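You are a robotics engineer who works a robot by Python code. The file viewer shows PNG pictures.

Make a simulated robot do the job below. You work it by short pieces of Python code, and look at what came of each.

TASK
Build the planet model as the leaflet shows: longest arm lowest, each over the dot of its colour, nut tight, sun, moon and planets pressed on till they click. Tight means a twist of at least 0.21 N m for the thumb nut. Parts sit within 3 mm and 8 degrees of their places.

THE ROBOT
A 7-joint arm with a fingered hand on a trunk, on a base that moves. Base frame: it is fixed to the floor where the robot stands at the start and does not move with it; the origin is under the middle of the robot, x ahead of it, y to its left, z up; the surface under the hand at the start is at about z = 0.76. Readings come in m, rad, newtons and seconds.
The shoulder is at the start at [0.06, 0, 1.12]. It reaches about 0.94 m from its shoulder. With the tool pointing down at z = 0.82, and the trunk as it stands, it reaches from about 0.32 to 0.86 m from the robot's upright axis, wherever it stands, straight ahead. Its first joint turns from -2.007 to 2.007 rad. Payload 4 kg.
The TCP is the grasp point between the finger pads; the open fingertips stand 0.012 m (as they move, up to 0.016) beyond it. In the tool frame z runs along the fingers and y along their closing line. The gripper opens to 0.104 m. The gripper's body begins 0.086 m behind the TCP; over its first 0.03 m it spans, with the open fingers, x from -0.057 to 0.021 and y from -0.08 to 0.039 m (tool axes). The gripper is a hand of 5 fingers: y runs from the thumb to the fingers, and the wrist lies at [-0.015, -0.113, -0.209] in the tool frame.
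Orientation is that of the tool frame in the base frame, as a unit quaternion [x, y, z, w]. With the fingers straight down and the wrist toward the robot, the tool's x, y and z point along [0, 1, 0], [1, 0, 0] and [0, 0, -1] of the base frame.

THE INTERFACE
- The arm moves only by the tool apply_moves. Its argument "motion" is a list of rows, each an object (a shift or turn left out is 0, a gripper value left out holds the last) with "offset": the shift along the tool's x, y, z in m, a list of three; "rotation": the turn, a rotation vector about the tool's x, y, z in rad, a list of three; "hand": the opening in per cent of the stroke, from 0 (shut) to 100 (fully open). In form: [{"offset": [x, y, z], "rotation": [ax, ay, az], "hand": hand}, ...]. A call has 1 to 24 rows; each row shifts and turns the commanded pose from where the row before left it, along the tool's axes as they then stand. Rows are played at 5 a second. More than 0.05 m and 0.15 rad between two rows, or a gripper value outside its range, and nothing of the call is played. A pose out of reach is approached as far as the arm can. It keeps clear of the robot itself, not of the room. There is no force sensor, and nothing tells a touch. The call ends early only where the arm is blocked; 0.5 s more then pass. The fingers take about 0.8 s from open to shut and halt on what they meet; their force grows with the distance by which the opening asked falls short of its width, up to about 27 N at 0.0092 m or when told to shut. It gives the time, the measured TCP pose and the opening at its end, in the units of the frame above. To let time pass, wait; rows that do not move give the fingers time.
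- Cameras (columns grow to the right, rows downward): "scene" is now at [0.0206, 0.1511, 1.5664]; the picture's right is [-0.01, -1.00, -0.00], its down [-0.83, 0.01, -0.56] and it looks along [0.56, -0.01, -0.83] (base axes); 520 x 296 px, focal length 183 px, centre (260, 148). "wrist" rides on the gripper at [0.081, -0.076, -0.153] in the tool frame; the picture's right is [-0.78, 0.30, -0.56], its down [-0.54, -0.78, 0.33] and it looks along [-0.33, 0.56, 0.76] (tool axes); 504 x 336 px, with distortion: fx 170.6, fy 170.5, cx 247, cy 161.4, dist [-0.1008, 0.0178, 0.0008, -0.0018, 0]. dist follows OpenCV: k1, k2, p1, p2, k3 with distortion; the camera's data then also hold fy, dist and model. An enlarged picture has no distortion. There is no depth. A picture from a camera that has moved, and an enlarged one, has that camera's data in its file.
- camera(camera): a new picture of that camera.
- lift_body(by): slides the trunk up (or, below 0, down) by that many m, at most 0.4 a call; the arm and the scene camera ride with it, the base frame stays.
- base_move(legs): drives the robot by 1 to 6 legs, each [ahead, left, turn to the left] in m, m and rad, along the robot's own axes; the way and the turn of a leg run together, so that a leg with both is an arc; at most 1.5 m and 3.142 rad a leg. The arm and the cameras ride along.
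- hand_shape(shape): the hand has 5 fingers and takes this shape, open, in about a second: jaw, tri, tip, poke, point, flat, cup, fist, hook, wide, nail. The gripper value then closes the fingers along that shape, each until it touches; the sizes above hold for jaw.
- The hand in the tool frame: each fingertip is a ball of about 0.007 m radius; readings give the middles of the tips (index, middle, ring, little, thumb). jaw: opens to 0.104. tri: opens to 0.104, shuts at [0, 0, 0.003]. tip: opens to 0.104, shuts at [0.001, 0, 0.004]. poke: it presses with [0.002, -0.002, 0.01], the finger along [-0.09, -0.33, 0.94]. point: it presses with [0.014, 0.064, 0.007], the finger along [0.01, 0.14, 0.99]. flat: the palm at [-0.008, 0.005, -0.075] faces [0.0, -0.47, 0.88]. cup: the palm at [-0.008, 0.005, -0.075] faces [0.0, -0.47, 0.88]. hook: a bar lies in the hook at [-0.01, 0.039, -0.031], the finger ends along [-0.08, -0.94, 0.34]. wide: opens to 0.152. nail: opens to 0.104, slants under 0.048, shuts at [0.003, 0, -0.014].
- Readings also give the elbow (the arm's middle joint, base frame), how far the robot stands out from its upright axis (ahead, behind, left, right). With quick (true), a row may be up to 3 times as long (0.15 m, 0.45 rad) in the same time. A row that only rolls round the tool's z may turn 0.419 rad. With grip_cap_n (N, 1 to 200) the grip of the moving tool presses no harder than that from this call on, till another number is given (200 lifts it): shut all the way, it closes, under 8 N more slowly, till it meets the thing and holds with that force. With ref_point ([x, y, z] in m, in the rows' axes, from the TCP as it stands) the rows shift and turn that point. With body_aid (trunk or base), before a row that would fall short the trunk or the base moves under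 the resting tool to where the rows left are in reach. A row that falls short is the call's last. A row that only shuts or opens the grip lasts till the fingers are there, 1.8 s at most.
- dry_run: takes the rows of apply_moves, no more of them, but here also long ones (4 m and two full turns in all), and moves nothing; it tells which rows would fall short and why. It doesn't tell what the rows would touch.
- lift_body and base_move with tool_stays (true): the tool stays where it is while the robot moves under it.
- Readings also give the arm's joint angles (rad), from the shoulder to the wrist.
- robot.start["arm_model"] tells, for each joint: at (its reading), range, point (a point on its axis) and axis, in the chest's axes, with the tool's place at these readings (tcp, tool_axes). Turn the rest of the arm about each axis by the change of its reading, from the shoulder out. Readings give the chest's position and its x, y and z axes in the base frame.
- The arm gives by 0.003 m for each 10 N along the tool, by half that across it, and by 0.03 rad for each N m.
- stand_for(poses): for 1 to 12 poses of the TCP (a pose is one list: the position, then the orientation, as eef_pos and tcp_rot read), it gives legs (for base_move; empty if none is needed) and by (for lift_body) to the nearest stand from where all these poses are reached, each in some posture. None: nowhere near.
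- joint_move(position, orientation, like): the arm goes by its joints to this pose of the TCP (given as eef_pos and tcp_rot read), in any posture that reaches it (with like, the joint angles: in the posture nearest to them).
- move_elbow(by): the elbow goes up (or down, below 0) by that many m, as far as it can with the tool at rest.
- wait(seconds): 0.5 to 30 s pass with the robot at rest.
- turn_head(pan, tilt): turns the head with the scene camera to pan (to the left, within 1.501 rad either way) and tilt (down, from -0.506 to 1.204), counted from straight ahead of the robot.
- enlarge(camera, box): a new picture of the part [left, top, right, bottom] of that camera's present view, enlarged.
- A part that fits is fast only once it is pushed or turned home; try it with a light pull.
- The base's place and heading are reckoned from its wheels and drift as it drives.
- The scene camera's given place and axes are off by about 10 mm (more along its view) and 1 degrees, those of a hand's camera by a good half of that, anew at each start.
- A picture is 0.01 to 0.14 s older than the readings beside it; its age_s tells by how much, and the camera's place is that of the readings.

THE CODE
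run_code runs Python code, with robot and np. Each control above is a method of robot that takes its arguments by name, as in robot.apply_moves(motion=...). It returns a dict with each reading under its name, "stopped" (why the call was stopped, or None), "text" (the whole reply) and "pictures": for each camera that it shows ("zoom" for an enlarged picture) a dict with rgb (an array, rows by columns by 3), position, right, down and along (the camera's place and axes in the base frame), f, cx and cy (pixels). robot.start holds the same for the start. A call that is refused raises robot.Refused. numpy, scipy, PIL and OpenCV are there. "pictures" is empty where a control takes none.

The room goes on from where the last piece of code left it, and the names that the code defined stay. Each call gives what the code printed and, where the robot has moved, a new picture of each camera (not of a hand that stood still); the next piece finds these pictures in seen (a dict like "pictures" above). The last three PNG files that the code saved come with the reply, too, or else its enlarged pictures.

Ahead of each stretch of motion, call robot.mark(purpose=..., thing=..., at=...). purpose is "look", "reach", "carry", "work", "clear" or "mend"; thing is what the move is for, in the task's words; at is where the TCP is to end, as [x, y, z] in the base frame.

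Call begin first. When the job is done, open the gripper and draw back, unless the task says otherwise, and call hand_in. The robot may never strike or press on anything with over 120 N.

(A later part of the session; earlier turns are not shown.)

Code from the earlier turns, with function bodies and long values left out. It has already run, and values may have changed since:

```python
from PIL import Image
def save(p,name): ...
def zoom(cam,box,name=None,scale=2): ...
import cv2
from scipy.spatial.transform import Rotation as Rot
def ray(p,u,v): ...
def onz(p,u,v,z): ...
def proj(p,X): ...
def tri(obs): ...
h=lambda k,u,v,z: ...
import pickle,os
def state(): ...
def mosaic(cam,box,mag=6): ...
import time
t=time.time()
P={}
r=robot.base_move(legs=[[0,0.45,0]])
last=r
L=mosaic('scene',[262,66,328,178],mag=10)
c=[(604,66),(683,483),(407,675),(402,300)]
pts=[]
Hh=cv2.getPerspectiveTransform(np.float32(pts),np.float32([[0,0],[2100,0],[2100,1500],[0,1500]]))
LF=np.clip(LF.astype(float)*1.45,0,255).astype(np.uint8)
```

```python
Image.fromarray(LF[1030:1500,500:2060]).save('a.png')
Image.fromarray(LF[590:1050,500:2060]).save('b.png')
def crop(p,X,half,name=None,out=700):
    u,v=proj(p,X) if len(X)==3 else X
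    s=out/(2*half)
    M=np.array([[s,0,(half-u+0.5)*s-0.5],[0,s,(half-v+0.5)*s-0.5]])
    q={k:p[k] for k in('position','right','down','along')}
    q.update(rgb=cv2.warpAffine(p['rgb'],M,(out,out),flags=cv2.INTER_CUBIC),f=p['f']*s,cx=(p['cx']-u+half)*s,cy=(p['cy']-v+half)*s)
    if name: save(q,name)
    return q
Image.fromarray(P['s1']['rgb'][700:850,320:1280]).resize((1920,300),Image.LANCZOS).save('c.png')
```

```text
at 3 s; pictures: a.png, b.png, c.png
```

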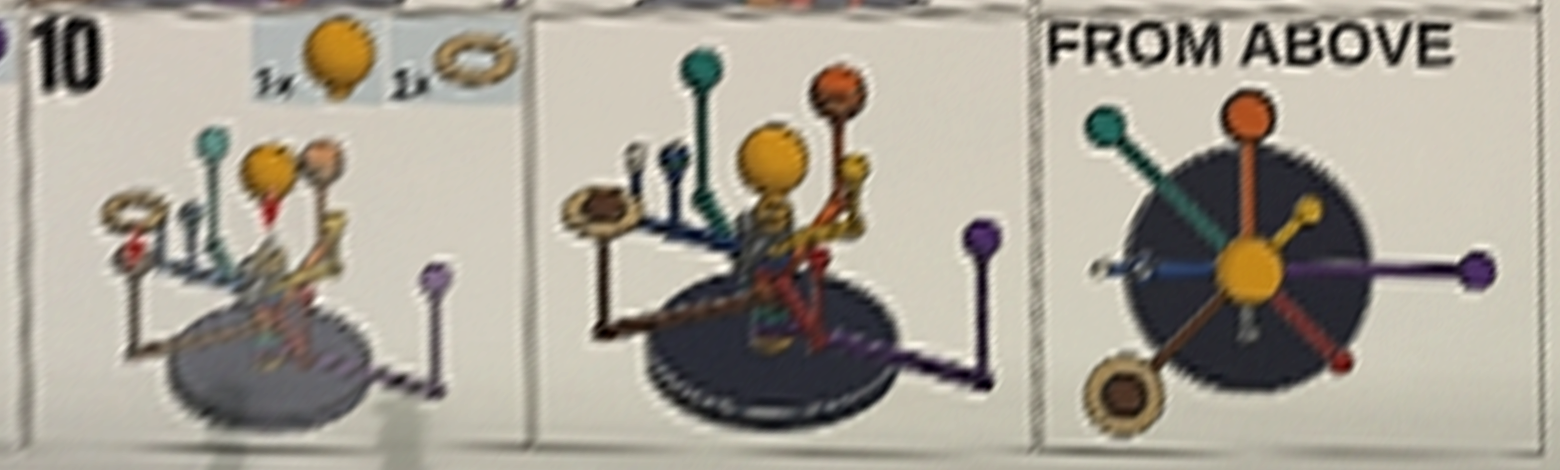

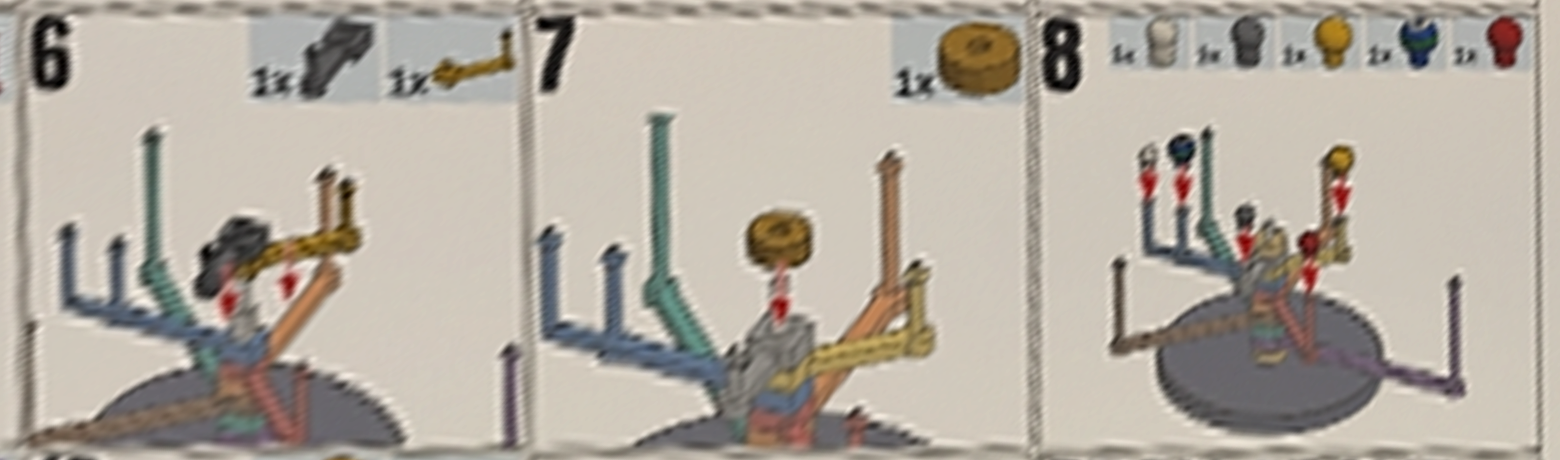

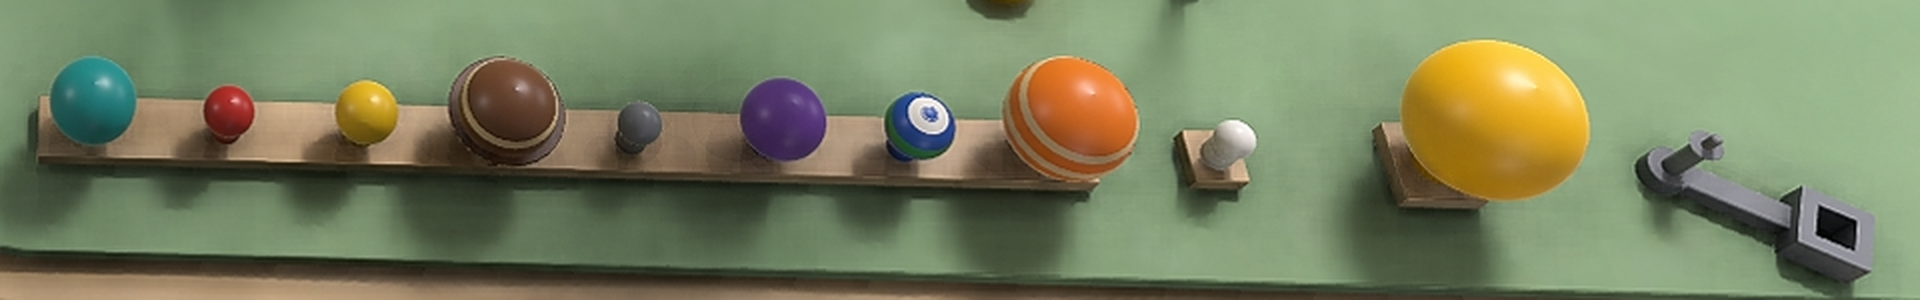

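```python
from scipy.optimize import least_squares
print({k:last[k] for k in ('eef_pos','tcp_rot','chest position','joint angles')})
pickle.dump(P,open('P0.pkl','wb'))
def sheet(items,name,half=40,out=320,cols=5,grid=True):
    ims=[]
    for it in items:
        k,uv=it[0],it[1]; hf=it[2] if len(it)>2 else half
        q=crop(P[k],uv,hf,out=out); im=q['rgb'].copy()
        cv2.drawMarker(im,(out//2,out//2),(255,255,255),cv2.MARKER_CROSS,9,1)
        cv2.putText(im,f"{k} {uv[0]:.0f},{uv[1]:.0f} h{hf}",(3,12),0,0.45,(255,255,255),1)
        ims.append(im)
    while len(ims)%cols: ims.append(np.zeros_like(ims[0]))
    Image.fromarray(np.vstack([np.hstack(ims[i:i+cols]) for i in range(0,len(ims),cols)])).save(name)
obs={
'purple':{'s0':(549,485),'s1':(694,525),'w1':(918,760)},
'brown':{'s0':(714,487),'s1':(859,526),'w0':(254,384),'w1':(1114,881)},
'teal':{'s0':(814,250),'s1':(877,290),'w0':(852,292)},
'orange':{'s0':(1031,263),'s1':(1096,299),'w0':(1087,508)},
'yellow':{'s0':(1113,304),'w0':(1135,609)},
'red':{'s0':(1260,538),'s1':(1419,568),'w0':(1081,970)},
'grey':{'s0':(991,781),'s1':(1238,813),'w0':(162,1257),'w1':(1257,1486)},
'blue':{'s0':(262,293),'s1':(338,338),'w1':(656,206)},
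'nut':{'s0':(627,640),'s1':(825,679),'w1':(908,1073)},
}
sheet([(k,uv,(80 if k=='w0' and n in('brown','grey') else 32)) for n,o in obs.items() for k,uv in o.items()],'a.png',out=256,cols=7)
```

```text
{'eef_pos': [0.4426, 0.2393, 0.9968], 'tcp_rot': [0.713, 0.702, 0.0, -0.001], 'chest position': [0.0036, 0.4591, 1.1203], 'joint angles': [1.66, 0.623, 1.201, 2.051, -0.572, 0.333, -0.201]}
at 3 s; pictures: a.png
```

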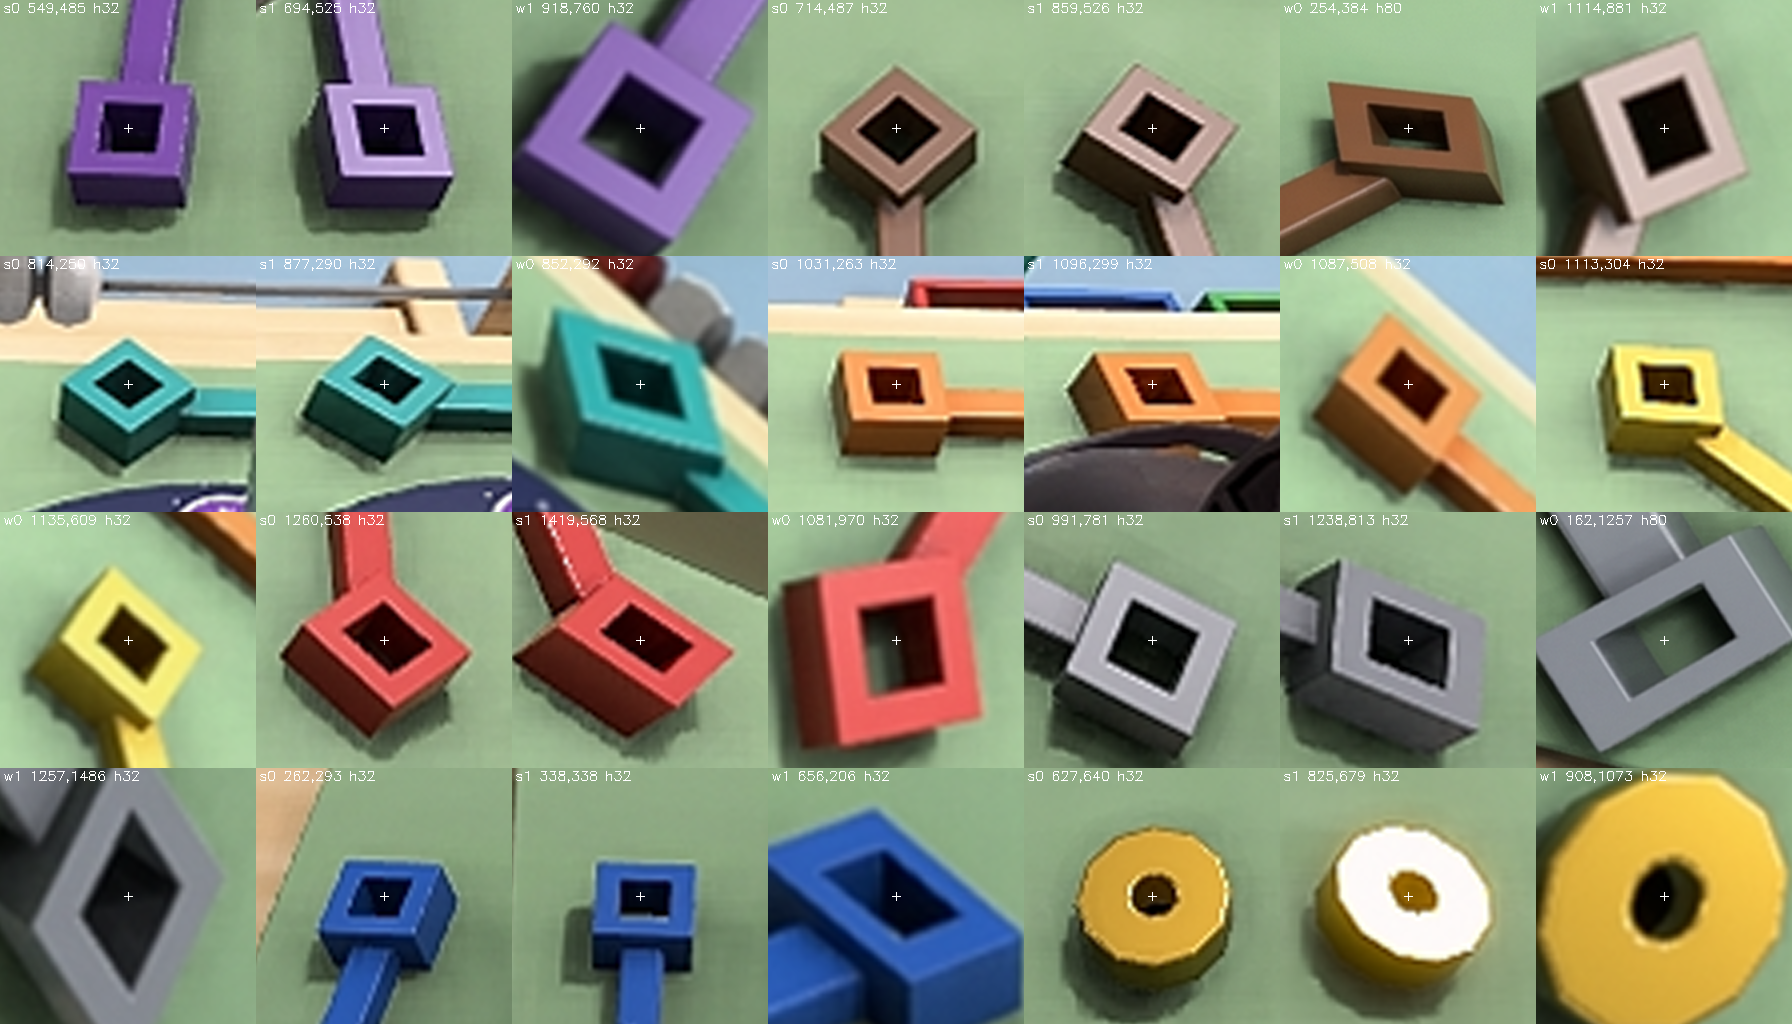

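```python
obs['purple']['s0']=(549.8,484.8);obs['purple']['s1']=(695.2,525.3);obs['purple']['w1']=(918.3,760.6)
obs['brown']={'s0':(714.6,487.5),'s1':(861.3,526),'w0':(254.3,383.4),'w1':(1114.5,880.7)}
obs['teal']['w0']=(852.2,291.5);obs['orange']['s1']=(1097.3,299.3);obs['orange']['w0']=(1088,508)
obs['yellow']={'s0':(1113.6,304),'w0':(1136,609.8)}
obs['red']={'s0':(1260.8,537.5),'s1':(1420.5,567.7),'w0':(1082.5,971.5)}
obs['grey']={'s0':(991.4,782.5),'s1':(1238.2,813.5),'w0':(163,1257.5),'w1':(1257.5,1487)}
obs['blue']['w1']=(656,205.7);obs['nut']={'s0':(627.5,639.8),'s1':(826.3,678),'w1':(908.8,1073.7)}
more={
'purple_tip':{'s0':(559,237),'s1':(693,279),'w1':(1129,465)},
'teal_tip':{'s0':(1001,178),'s1':(1100,215),'w0':(1106,363)},
'brown_tip':{'s0':(719,591),'s1':(969,628),'w1':(1108,1152)},
'orange_tip':{'s0':(1184,213),'s1':(1275,248),'w0':(1261,567)},
'red_tip':{'s0':(1278,397),'w0':(1213,822)},
'grey_tip':{'s0':(926,742),'s1':(1173,774),'w0':(35,1114),'w1':(1224,1417)},
'blue_tip':{'s0':(216,330),'w1':(519,174)},
'moon_tip':{'s0':(204,359),'w1':(454,195)},
'post_top':{'s0':(857,234),'s1':(1024,271),'w0':(785,148)},
'ring':{'s0':(658,312),'s1':(738,353),'w0':(526,150),'w1':(1139,613)},
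'dEarth':{'s0':(843,422),'w0':(642,473)},
'dUranus':{'s0':(778,400),'s1':(897,437),'w0':(566,370),'w1':(1220,804)},
'dJupiter':{'s0':(752,350),'w0':(609,292)},
'dVenus':{'s0':(778,305),'s1':(865,344)},
'dMars':{'s0':(900,308),'w0':(890,425)},
'dMercury':{'s0':(930,355),'w0':(872,496)},
'dSaturn':{'s0':(907,403),'w0':(776,523)},
'lf1':{'s0':(457,640),'s1':(649,682),'w1':(628,950)},
'lf2':{'s0':(531,261),'w1':(1036,456)},
'lab1':{'s0':(1158,789),'s1':(1397,819),'w0':(592,1352)},
'lab2':{'s0':(1164,818),'s1':(1412,846),'w0':(547,1421)},
'lab3':{'s0':(1342,797),'w0':(895,1446)},
'lab4':{'s0':(1350,826),'w0':(870,1509)},
}
sheet([(k,uv,(40 if k[0]=='w' else 20)) for n,o in more.items() for k,uv in o.items()],'a.png',out=160,cols=11)
```

```text
at 3 s; pictures: a.png
```

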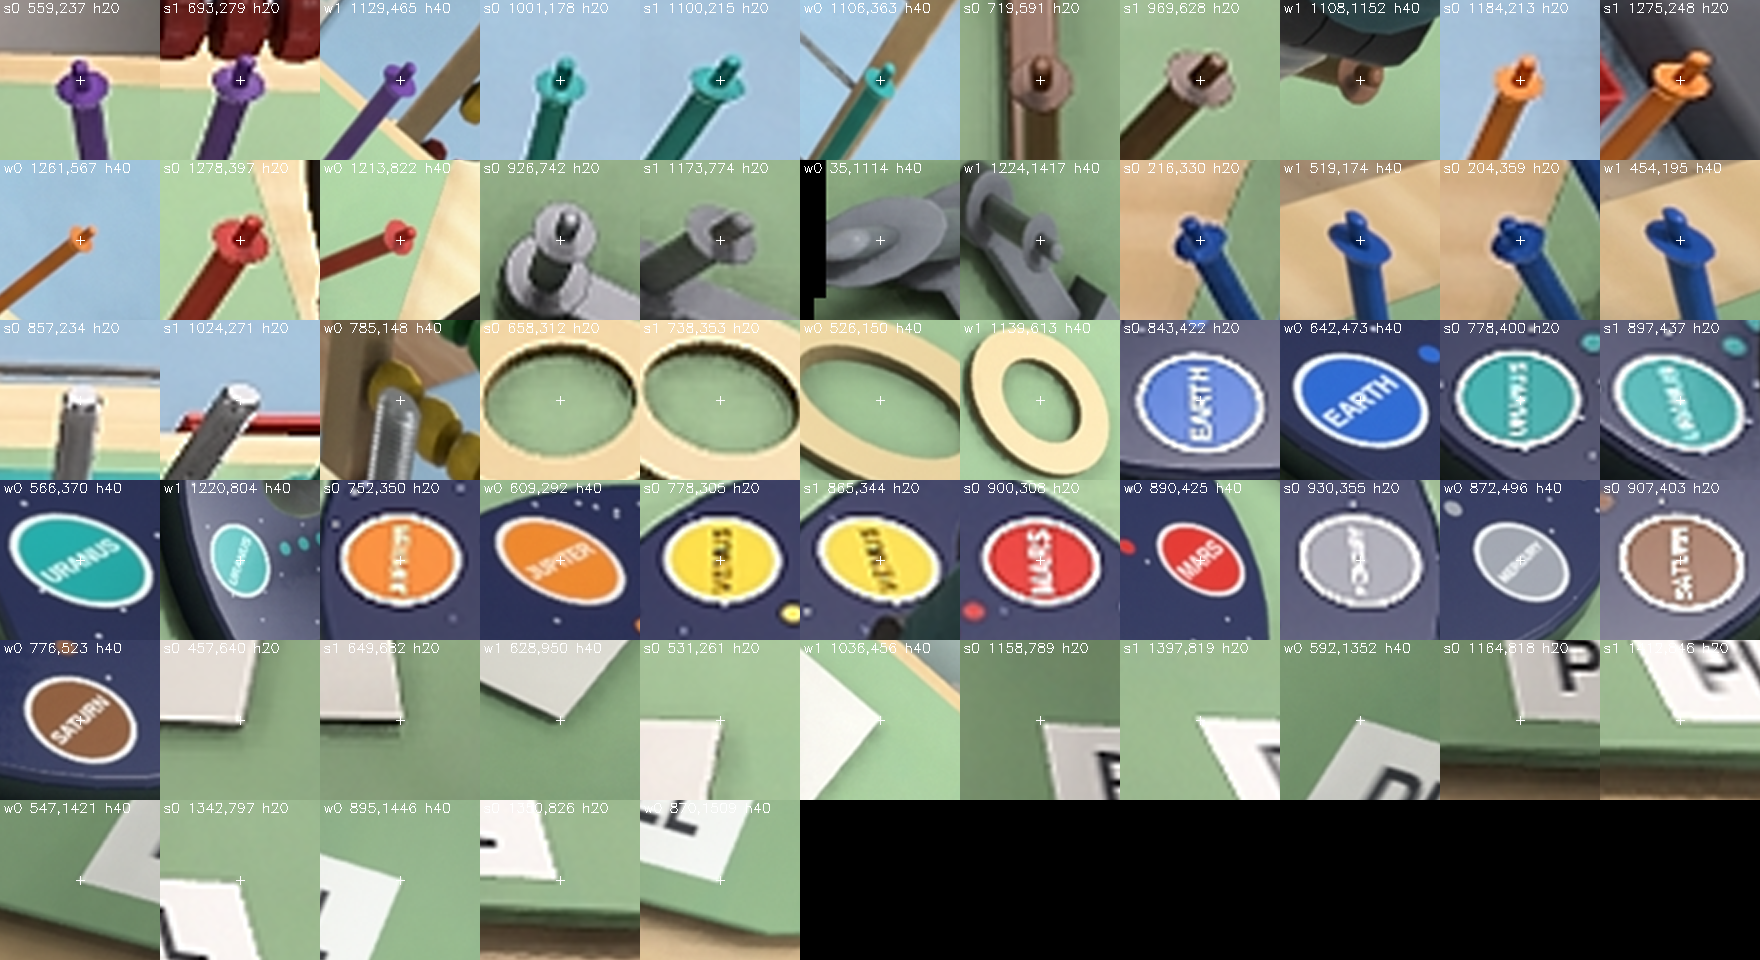

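```python
more['purple_tip']={'s0':(559.6,238.8),'s1':(693,280.3),'w1':(1129,466)}
more['teal_tip']={'s0':(1001,179.2),'s1':(1099.8,216),'w0':(1105.7,364)}
more['brown_tip']={'s0':(719.4,591.7),'s1':(969.5,628)}
more['orange_tip']={'s0':(1184,213.6),'s1':(1275.2,247.8),'w0':(1262.5,566.8)}
more['red_tip']={'s0':(1278.3,397.5),'w0':(1212.5,821)}
more['grey_tip']={'s0':(927.5,740.5),'s1':(1174,773.5),'w0':(31,1113),'w1':(1224.5,1415)}
more['blue_tip']={'s0':(216,331),'w1':(519.3,175)}
more['lab1']['s0']=(1159,790);more['lab2']['s0']=(1163.5,817);more['lab3']['s0']=(1341.7,798);more['lab4']['s0']=(1349,825.3)
more['ring']['s0']=(658.3,312);more['dEarth']={'s0':(843.2,422.3),'w0':(642.5,473.2)}
allobs={**obs,**more}
def camR(p): 
    R=np.array([p['right'],p['down'],p['along']]).T
    U,_,Vt=np.linalg.svd(R); return U@Vt
def corrected(p,mount,base=None):
    R=camR(p); t=np.array(p['position'])+R@mount[:3]; R=R@Rot.from_rotvec(mount[3:6]).as_matrix()
    if base is not None:
        B=Rot.from_rotvec([0,0,base[2]]).as_matrix(); c=np.array([0,0.46,0])
        t=B@(t-c)+c+np.array([base[0],base[1],0]); R=B@R
    q=dict(p); q.update(position=t,right=R[:,0],down=R[:,1],along=R[:,2]); return q
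names=list(allobs)
X0=np.array([tri([(P[k],*uv) for k,uv in allobs[n].items()])[0] for n in names])
hubs=['purple','brown','teal','orange','yellow','red','grey','blue']
def views(x):
    V={}
    for i,k in enumerate(['s0','w0','s1','w1']):
        m=(x[0:6] if k[0]=='s' else x[6:12])+x[15+6*i:21+6*i]
        V[k]=corrected(P[k],m,x[12:15] if k[1]=='0' else None)
    return V
def res(x):
    V=views(x); X=x[39:].reshape(-1,3); r=[]
    for n,Xi in zip(names,X):
        for k,uv in allobs[n].items(): r+=list((proj(V[k],Xi)-uv)/0.7)
    r+=list(x[0:3]/0.008)+list(x[3:6]/0.012)+list(x[6:9]/0.004)+list(x[9:12]/0.007)+list(x[12:15]/[0.01,0.01,0.02])
    for i in range(4): r+=list(x[15+6*i:18+6*i]/0.0007)+list(x[18+6*i:21+6*i]/0.001)
    zs=np.array([X[names.index(n)][2] for n in hubs]); r+=list((zs-zs.mean())/0.0003)
    zs=np.array([X[i][2] for i,n in enumerate(names) if n[0]=='d']); r+=list((zs-zs.mean())/0.0003)
    return np.array(r)
s=least_squares(res,np.r_[np.zeros(39),X0.ravel()],loss='soft_l1',x_scale=1e-3)
x=s.x;print('rms',np.sqrt(np.mean(s.fun**2)));print('scene',x[:6],'\nwrist',x[6:12],'\nbase',x[12:15],'\n',x[15:39].reshape(4,6))
cov=np.linalg.inv(s.jac.T@s.jac); print('sd',np.sqrt(np.diag(cov))[:15])
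V=views(x); PT=dict(zip(names,x[39:].reshape(-1,3)))
for n in names: print(n,PT[n],[round(float(np.linalg.norm(proj(V[k],PT[n])-uv)),1) for k,uv in allobs[n].items()])
ba0=x.copy()
```

```text
rms 0.48008215240906726
scene [-0.0028  0.0179  0.0019  0.0095 -0.0067  0.0003] 
wrist [ 0.0019 -0.0011 -0.0002 -0.0014 -0.0044  0.0031] 
base [0.0015 0.0012 0.0002] 
 [[-0.     -0.     -0.0004 -0.0002  0.      0.0001]
 [-0.0002  0.      0.0005 -0.0001 -0.0002  0.    ]
 [ 0.      0.0001  0.0004  0.0002 -0.0001 -0.0001]
 [ 0.0002 -0.0001 -0.0006  0.      0.0001  0.0001]]
sd [0.0053 0.005  0.0067 0.0023 0.0038 0.0052 0.0043 0.0041 0.0039 0.0037
 0.003  0.0048 0.003  0.0058 0.0014]
purple [0.5422 0.2908 0.7796] [0.2, 0.4, 0.3]
brown [0.5373 0.1491 0.7797] [0.2, 0.2, 0.1, 0.3]
teal [0.8249 0.0457 0.7796] [0.2, 0.7, 0.2]
orange [ 0.8034 -0.1683  0.7796] [0.4, 0.1, 0.3]
yellow [ 0.7465 -0.2384  0.7796] [0.2, 0.1]
red [ 0.4813 -0.3018  0.7796] [0.1, 0.2, 0.2]
grey [ 0.2771 -0.0469  0.7796] [0.2, 1.0, 0.2, 0.7]
blue [0.7744 0.5896 0.7795] [0.5, 1.0, 0.2]
nut [0.395  0.2193 0.7787] [0.3, 0.2, 0.1]
purple_tip [0.7273 0.2818 0.8888] [0.2, 0.3, 0.1]
teal_tip [ 0.8143 -0.1202  0.8758] [0.2, 0.2, 0.2]
brown_tip [0.3906 0.1477 0.8622] [0.0, 0.0]
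orange_tip [ 0.7961 -0.2949  0.8484] [0.4, 0.1, 0.5]
red_tip [ 0.5856 -0.3254  0.8337] [0.2, 0.2]
grey_tip [ 0.3037 -0.0012  0.7959] [1.0, 1.3, 0.3, 1.8]
blue_tip [0.6866 0.5968 0.8217] [0.8, 0.3]
moon_tip [0.6508 0.598  0.8234] [0.2, 0.1]
post_top [0.6833 0.0307 0.932 ] [0.7, 0.8, 0.7]
ring [0.7495 0.202  0.772 ] [0.9, 0.1, 0.4, 0.4]
dEarth [0.6011 0.0346 0.7857] [0.5, 0.2]
dUranus [0.6282 0.0914 0.7857] [0.6, 0.9, 0.5, 0.6]
dJupiter [0.6876 0.1123 0.7857] [0.3, 0.1]
dVenus [0.7442 0.0854 0.7858] [0.4, 0.4]
dMars [ 0.7379 -0.0307  0.7857] [0.5, 0.4]
dMercury [ 0.6789 -0.0513  0.7858] [0.4, 0.2]
dSaturn [ 0.6219 -0.0244  0.7857] [0.7, 0.4]
lf1 [0.4001 0.3552 0.7701] [0.6, 0.4, 0.3]
lf2 [0.8217 0.3307 0.7711] [0.8, 0.5]
lab1 [ 0.2747 -0.1715  0.7667] [0.1, 0.1, 0.0]
lab2 [ 0.2549 -0.1702  0.7669] [0.5, 0.7, 0.2]
lab3 [ 0.2673 -0.302   0.7665] [0.6, 0.3]
lab4 [ 0.2476 -0.3013  0.7664] [0.3, 0.2]
at 3 s; pictures: none, as the robot has not moved
```

```python
src=r'''
import numpy as np, cv2
from scipy.spatial.transform import Rotation as Rot
from scipy.optimize import least_squares
from scipy.ndimage import map_coordinates, gaussian_filter1d
def Rz(a): c,s=np.cos(a),np.sin(a); return np.array([[c,-s,0],[s,c,0],[0,0,1.]])
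def rv(v): return Rot.from_rotvec(v).as_matrix()
def projN(p,X):
    c=(np.asarray(X)-p['position'])@np.array([p['right'],p['down'],p['along']]).T
    return np.stack([p['cx']+p['f']*c[...,0]/c[...,2],p['cy']+p['f']*c[...,1]/c[...,2]],-1)
class G:
    "edge samples + solids of one rigid thing, in its own frame"
    def __init__(s,R,t,cam): s.R=R;s.t=np.asarray(t,float);s.c=R.T@(cam-s.t);s.X=[];s.T=[];s.W=[];s.sol=[];s.tag=[]
    def seg(s,a,b,n=6,w=1.,m=0.12,tag=''):
        a=np.asarray(a,float);b=np.asarray(b,float);u=np.linspace(m,1-m,n)[:,None]
        s.X.append(a+(b-a)*u);s.T.append(np.tile((b-a)/max(np.linalg.norm(b-a),1e-9),(n,1)));s.W.append(np.full(n,w));s.tag+=[tag]*n
    def circ(s,c,r,n=16,w=1.,tag=''):
        a=np.arange(n)*2*np.pi/n+0.1
        s.X.append(np.asarray(c)+r*np.c_[np.cos(a),np.sin(a),0*a]);s.T.append(np.c_[-np.sin(a),np.cos(a),0*a]);s.W.append(np.full(n,w));s.tag+=[tag]*n
    def sq(s,c,a,z,ang=0,n=5,w=1.,b=None,tag=''):
        b=a if b is None else b
        q=np.array([[a,b,0],[-a,b,0],[-a,-b,0],[a,-b,0]])/2@Rz(ang).T+[c[0],c[1],z]
        for i in range(4): s.seg(q[i],q[(i+1)%4],n,w,tag=tag)
        return q
    def box(s,c,size,ang=0): s.sol.append(('b',np.asarray(c,float),np.asarray(size,float)/2,ang))
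    def cyl(s,c,r,z0,z1,n=6,w=1.,solid=True,m=0.12,tag=''):
        d=s.c[:2]-np.asarray(c[:2]);D=np.linalg.norm(d);ph=np.arctan2(d[1],d[0]);al=np.arccos(min(r/D,1))
        if n:
            for sg in(1,-1):
                x,y=c[0]+r*np.cos(ph+sg*al),c[1]+r*np.sin(ph+sg*al); s.seg([x,y,z0],[x,y,z1],n,w,m,tag=tag)
        if solid: s.sol.append(('c',np.asarray(c[:2],float),r,z0,z1))
    def sph(s,c,r,n=40,w=1.,tag=''):
        c=np.asarray(c,float);d=s.c-c;D=np.linalg.norm(d);d=d/D;e1=np.cross(d,[0.3,0.9,0.1]);e1/=np.linalg.norm(e1);e2=np.cross(d,e1)
        a=(np.arange(n)*2*np.pi/n)[:,None];rr=r*np.sqrt(1-(r/D)**2)
        s.X.append(c+d*r*r/D+rr*(np.cos(a)*e1+np.sin(a)*e2));s.T.append(-np.sin(a)*e1+np.cos(a)*e2);s.W.append(np.full(n,w));s.tag+=[tag]*n
        s.sol.append(('s',c,r))
    def out(s):
        if not s.X: return np.zeros((0,3)),np.zeros((0,3)),np.zeros(0)
        return np.vstack(s.X)@s.R.T+s.t,np.vstack(s.T)@s.R.T,np.concatenate(s.W)
    def hits(s,Xw,eps=2e-4):
        o=(Xw-s.t)@s.R;d=s.c-o;d=np.where(abs(d)<1e-12,1e-12,d);hit=np.zeros(len(o),bool)
        for so in s.sol:
            if so[0]=='b':
                Q=Rz(so[3]);oo=(o-so[1])@Q;dd=d@Q;dd=np.where(abs(dd)<1e-12,1e-12,dd);h=so[2]-eps
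                t1=(-h-oo)/dd;t2=(h-oo)/dd;lo=np.minimum(t1,t2).max(1);hi=np.maximum(t1,t2).min(1)
            else:
                k=2 if so[0]=='c' else 3
                oo=o[:,:k]-so[1];dd=d[:,:k];A=(dd*dd).sum(1);B=(oo*dd).sum(1);C=(oo*oo).sum(1)-(so[2]-eps)**2
                D=B*B-A*C;sq=np.sqrt(np.maximum(D,0));lo=(-B-sq)/A;hi=np.where(D>0,(-B+sq)/A,-1e9)
                if k==2:
                    t1=(so[3]+eps/2-o[:,2])/d[:,2];t2=(so[4]-eps/2-o[:,2])/d[:,2];lo=np.maximum(lo,np.minimum(t1,t2));hi=np.minimum(hi,np.maximum(t1,t2))
            hit|=(hi>np.maximum(lo,0))&(lo<1)
        return hit
def gather(gs):
    o=[g.out() for g in gs]; return [np.concatenate([a[i] for a in o]) for i in range(3)]
def visible(p,gs,X):
    uv=projN(p,X);H,W=p['rgb'].shape[:2]
    ok=(uv[:,0]>4)&(uv[:,0]<W-4)&(uv[:,1]>4)&(uv[:,1]<H-4)&((X-p['position'])@p['along']>0.02)
    for g in gs: ok&=~g.hits(X)
    if 'mask' in p:
        i=np.clip(uv.astype(int),0,[W-1,H-1]); ok&=~p['mask'][i[:,1],i[:,0]]
    return ok
def search(p,X,T,rng,thr=5.):
    uv=projN(p,X);t=projN(p,X+T*1e-4)-uv;t/=np.linalg.norm(t,axis=1,keepdims=True)+1e-12;n=np.c_[-t[:,1],t[:,0]]
    st=0.5;k=np.arange(-rng-3,rng+3+1e-6,st)
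    pts=uv[:,None,None,:]+k[None,:,None,None]*n[:,None,None,:]+np.array([-1.,0,1])[None,None,:,None]*t[:,None,None,:]-0.5
    sh=pts.shape[:3]
    pr=cv2.remap(p['rgb'],pts[...,0].reshape(sh[0],-1).astype(np.float32),pts[...,1].reshape(sh[0],-1).astype(np.float32),cv2.INTER_LINEAR).reshape(*sh,3).astype(float)
    black=(pr.sum(-1)==0).any((1,2))
    pr=pr.mean(2)
    g=np.linalg.norm(gaussian_filter1d(pr,1.6,axis=1,order=1),axis=2)/st
    pk=(g[:,1:-1]>=g[:,:-2])&(g[:,1:-1]>=g[:,2:])&(abs(k[1:-1])<=rng)
    sc=np.where(pk,np.sqrt(g[:,1:-1])*np.exp(-0.5*(k[1:-1]/(0.7*rng))**2),0);i=sc.argmax(1)+1;a=np.arange(len(X))
    g0,g1,g2=g[a,i-1],g[a,i],g[a,i+1];off=k[i]+st*0.5*(g0-g2)/np.minimum(g0-2*g1+g2,-1e-9)
    ok=(sc.max(1)>0)&(g1>thr)&~black
    return uv+off[:,None]*n,n,ok,np.minimum(g1/15,1)
def fit(par,free,viewfn,modelfn,keys,rngs=(6,4,2.5,2.5),prior=None,sig=0.6,verbose=True,thr=4.):
    """par: dict name->array; free: dict name->prior sd (0 fixes); viewfn(par,key)->picture; modelfn(par,key,campos)->[G]"""
    par={k:np.array(v,float) for k,v in par.items()};p0={k:par[k].copy() for k in free}
    idx=[(k,i,sd) for k in free for i,sd in enumerate(np.broadcast_to(free[k],par[k].shape).ravel()) if sd>0]
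    sds=np.array([a[2] for a in idx]); sc=np.minimum(sds,0.003)
    def put(x):
        q=dict(par)
        for k in free: q[k]=p0[k].copy()
        for (k,i,_),v in zip(idx,x*sc): q[k].reshape(-1)[i]+=v
        return q
    x=np.zeros(len(idx))
    for rng in rngs:
        q=put(x);M={}
        for key in keys:
            p=viewfn(q,key);gs=modelfn(q,key,p['position']);X,T,W=gather(gs);vis=np.where(visible(p,gs,X)&(W>0))[0]
            if not len(vis): continue
            e,n,ok,st=search(p,X[vis],T[vis],rng*p.get('rs',1),thr);M[key]=(vis[ok],e[ok],n[ok],(W[vis]*st)[ok]/(sig*p.get('rs',1)))
        def data(x):
            q=put(x);r=[]
            for key,(i,e,n,w) in M.items():
                p=viewfn(q,key);X=gather(modelfn(q,key,p['position']))[0][i];r.append(((projN(p,X)-e)*n).sum(1)*w)
            return np.concatenate(r)
        def pri(x): return np.r_[x*sc/sds,prior(put(x)) if prior else []]
        for it in range(2):
            r=data(x);rp=pri(x);J=np.zeros((len(r),len(x)));Jp=np.zeros((len(rp),len(x)))
            for j in range(len(x)):
                d=np.zeros(len(x));d[j]=1e-3;J[:,j]=(data(x+d)-r)/1e-3;Jp[:,j]=(pri(x+d)-rp)/1e-3
            dx=np.zeros(len(x));c=max(1.,rng/2.5)
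            for _ in range(12):
                w=0.35/(1+((r+J@dx)/c)**2)
                A=J.T@(J*w[:,None])+Jp.T@Jp;dx=-np.linalg.solve(A,J.T@(w*r)+Jp.T@rp)
            x=x+dx
    q=put(x);r=data(x);sd=np.sqrt(np.diag(np.linalg.inv(A)))*sc
    if verbose:
        print('n',{k:len(v[0]) for k,v in M.items()},'med|r| %.2f'%np.median(abs(r)))
        for k in free:
            if verbose is True or k in verbose: print(' ',k,np.round(q[k],4),'sd',np.round([s for a,s in zip(idx,sd) if a[0]==k],4))
    return q
def overlay(p,gs,col=(255,255,255),allv=False):
    im=p['rgb'].copy();X,T,W=gather(gs);ok=visible({k:v for k,v in p.items() if k!='mask'},gs,X)|allv
    uv=projN(p,X[ok]);t=projN(p,X[ok]+T[ok]*1e-4)-uv;t/=np.linalg.norm(t,axis=1,keepdims=True)+1e-12
    for a,b in zip(uv-0.5,t):
        cv2.line(im,tuple(np.round((a-2.5*b)*16).astype(int).tolist()),tuple(np.round((a+2.5*b)*16).astype(int).tolist()),col,1,cv2.LINE_AA,4)
    return im
'''
open('ef.py','w').write(src); exec(src)
DIAG={'purple':0,'teal':1,'brown':1,'orange':0,'red':1,'blue':0,'yellow':1,'grey':0}
def armG(name,pose,D,LH,cam):
    # pose: x,y,z(bottom),yaw,(rx,ry local); D: a,b,h,w,hb,rboss,hboss,rrod,rfl,rpin,hpin,zb
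    R=Rz(pose[3])@rv([pose[4],pose[5],0]) if len(pose)==6 else None
    return armGR(name,R,pose[:3],D,LH,cam)
def armGR(name,R,t,D,LH,cam):
    g=G(R,t,cam);a,b,h,w,hb,rb,hbo,rr,rf,rp,hp,zb=D;L,H=LH[:2];an=DIAG[name]*np.pi/4
    q=g.sq((0,0),a,h,an,6,tag='hub');g.sq((0,0),b,h,an,5,tag='hole');q0=g.sq((0,0),a,0,an,5,w=0.4,tag='hubb')
    for i in range(4): g.seg(q[i],q0[i],3,0.6,0.2,tag='hubv')
    for i in range(4):
        Q=Rz(an+i*np.pi/2);g.box(Q@[(a+b)/4,0,h/2],[(a-b)/2,a,h],an+i*np.pi/2)
    x0=a*0.72 if an else a/2
    for sg in(1,-1):
        g.seg([x0,sg*w/2,hb],[L-rb,sg*w/2,hb],12,0.6,0.04,tag='bar');g.seg([x0,sg*w/2,zb],[L-rb,sg*w/2,zb],12,0.3,0.04,tag='barb')
    g.box([(b*0.75+L)/2,0,(hb+zb)/2],[L-b*0.75,w,hb-zb])
    g.circ([L,0,hbo],rb,14,0.5,tag='boss');g.cyl([L,0],rb,0,hbo,2,0.5,m=0.3,tag='boss')
    rods=[(L,H)]+([(LH[2],LH[3])] if name=='blue' else [])
    if name=='blue':
        g.box([(L+LH[2])/2,0,(hb+zb)/2],[LH[2]-L,w*0.6,hb-zb])
    for l,hh in rods:
        g.cyl([l,0],rr,hbo,hh-0.001,8,0.8,tag='rod');g.circ([l,0,hh],rf,16,1,tag='fl');g.cyl([l,0],rf,hh-0.001,hh,0)
        g.cyl([l,0],rp,hh,hh+hp-rp,3,0.7,m=0.3,tag='pin');g.sph([l,0,hh+hp-rp],rp,8,0.3,tag='pintop')
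    return g
zm=0.7666
par={'D':[0.024,0.012,0.013,0.010,0.008,0.007,0.008,0.003,0.006,0.002,0.007,0.0]}
tips={n:PT[n+'_tip'] for n in hubs if n+'_tip' in PT}
tips['yellow']=tri([(V['s0'],1184,324),(dict(V['s0'],position=onz(V['s0'],1171,353,0.774)+[0,0,1],right=np.array([0,-1.,0]),down=np.array([-1.,0,0]),along=np.array([0,0,-1.]),cx=0,cy=0),0,0)])[0]
for n in hubs:
    d=tips[n]-PT[n]; par[n]=[*PT[n][:2],zm,np.arctan2(d[1],d[0]),0,0]; par['LH'+n]=[np.hypot(*d[:2]),tips[n][2]-zm]
par['LHblue']+= [np.hypot(*(PT['moon_tip']-PT['blue'])[:2]),PT['moon_tip'][2]-zm]
for n in hubs: print(n,np.array(par[n]),np.array(par['LH'+n]))
def show(items,modelfn,name,out=480,cols=4):
    ims=[]
    for p,X,half in items:
        q=crop(p,X,half,out=out); ims.append(overlay(q,modelfn(q['position'])))
    while len(ims)%cols: ims.append(np.zeros_like(ims[0]))
    Image.fromarray(np.vstack([np.hstack(ims[i:i+cols]) for i in range(0,len(ims),cols)])).save(name)
mf=lambda q,cam:[armG(n,q[n],q['D'],q['LH'+n],cam) for n in hubs]
show([(V['w0'],PT['grey'],120),(V['w0'],PT['brown'],90),(V['w1'],PT['blue'],60),(V['w1'],PT['blue_tip']-[0.015,0,0.02],90),(V['w1'],PT['grey']+[0.012,0.02,0],90),(V['s1'],PT['grey']+[0.012,0.02,0],70),(V['w0'],PT['red_tip']-[0,0,0.03],50),(V['s0'],PT['yellow']+[-0.02,-0.02,0],60)],lambda c:mf(par,c),'a.png')
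```

```text
purple [ 0.5422  0.2908  0.7666 -0.0486  0.      0.    ] [0.1853 0.1222]
brown [ 0.5373  0.1491  0.7666 -3.1319  0.      0.    ] [0.1468 0.0956]
teal [ 0.8249  0.0457  0.7666 -1.6348  0.      0.    ] [0.1663 0.1092]
orange [ 0.8034 -0.1683  0.7666 -1.6281  0.      0.    ] [0.1268 0.0818]
yellow [ 0.7465 -0.2384  0.7666 -2.5143  0.      0.    ] [0.0715 0.0462]
red [ 0.4813 -0.3018  0.7666 -0.2222  0.      0.    ] [0.1069 0.0671]
grey [ 0.2771 -0.0469  0.7666  1.0432  0.      0.    ] [0.0529 0.0293]
blue [0.7744 0.5896 0.7666 3.06   0.     0.    ] [0.0881 0.0551 0.1238 0.0568]
at 3 s; pictures: a.png
```

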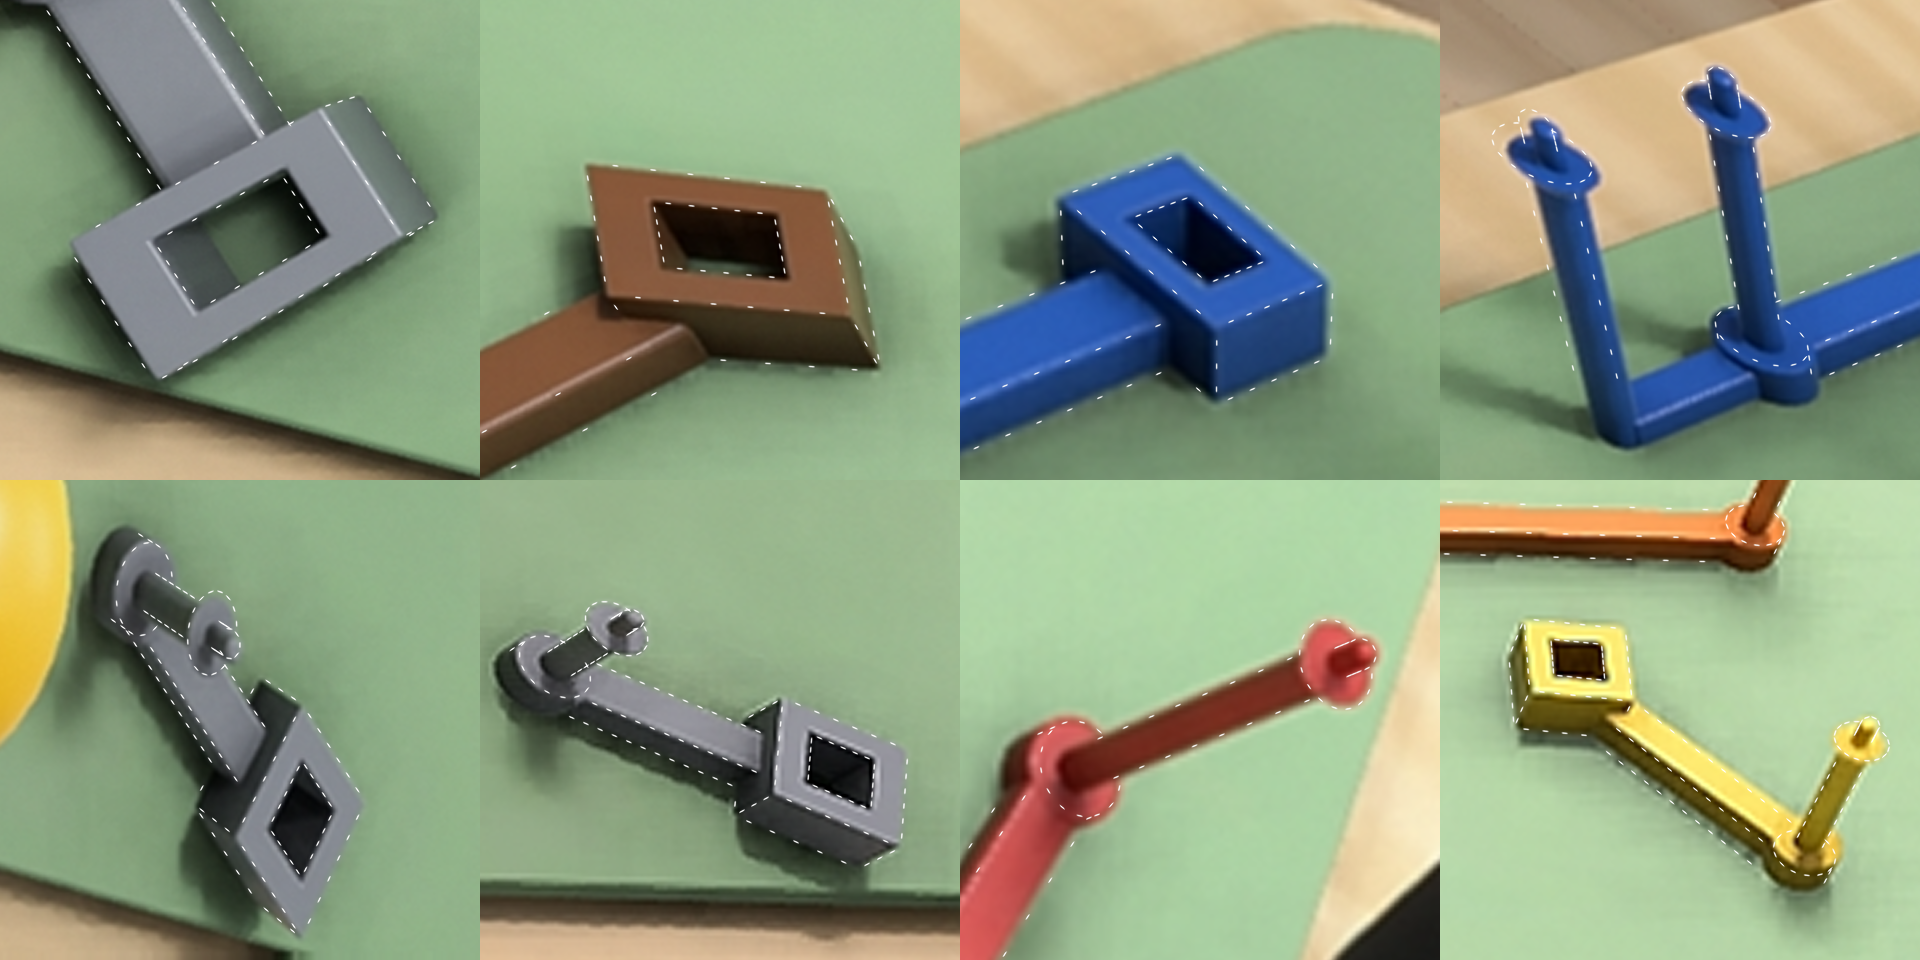

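```python
ORDER=['purple','yellow','orange','teal','blue','brown','grey','red']  # 45 deg steps on the disk
def baseG(pose,B,cam):
    # origin: centre of disk top. B: Rdisk,thick,Rdot,rdot,rcol,hcol,post,hsq,rpin,htop,r0,dr,rsmall
    g=G(Rz(pose[3])@rv([pose[4],pose[5],0]),pose[:3],cam);Rd,th,Ro,ro,rc,hc,ps,hs,rp,ht,r0,dr,rs=B
    g.circ([0,0,-0.001],Rd,40,0.15,tag='disk');g.cyl([0,0],Rd,-th,0,0)
    for i in range(8):
        d=Rz(i*np.pi/4)@[1.,0,0];g.circ(d*Ro,ro,20,1,tag='dot')
        for j in range(4): g.circ(d*(r0+dr*j),rs,6,0.6,tag='sdot')
    g.circ([0,0,hc],rc,20,0.4,tag='col');g.cyl([0,0],rc,0,hc,0)
    q=g.sq((0,0),ps,hs,0,3,0.3,tag='posttop')
    # only the two silhouette edges
    ang=[np.arctan2(np.cross(-g.c[:2],p_[:2]-g.c[:2]),(-g.c[:2])@(p_[:2]-g.c[:2])) for p_ in q]
    for i in (np.argmax(ang),np.argmin(ang)): g.seg([*q[i][:2],hc],q[i],22,0.8,0.03,tag='post')
    g.box([0,0,(hs+hc)/2],[ps,ps,hs-hc]);g.cyl([0,0],rp,hs,ht-0.002,8,0.8,tag='pin');g.circ([0,0,ht],rp*0.7,10,0.1,tag='pintop')
    return g
par['base']=[0.6833,0.0307,0.7857,-0.053,0,0]
par['B']=[0.102,0.019,0.082,0.0145,0.016,0.008,0.011,0.112,0.004,0.146,0.027,0.010,0.0024]
mb=lambda q,cam:[baseG(q['base'],q['B'],cam)]
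show([(V['w0'],np.array(par['base'][:3])+[0,0,0.03],260),(V['s0'],np.array(par['base'][:3])+[0,0,0.01],130),(V['w0'],np.array(par['base'][:3])+[0,0,0.125],60)],lambda c:mb(par,c),'a.png',out=640,cols=3)
```

```text
at 3 s; pictures: a.png
```

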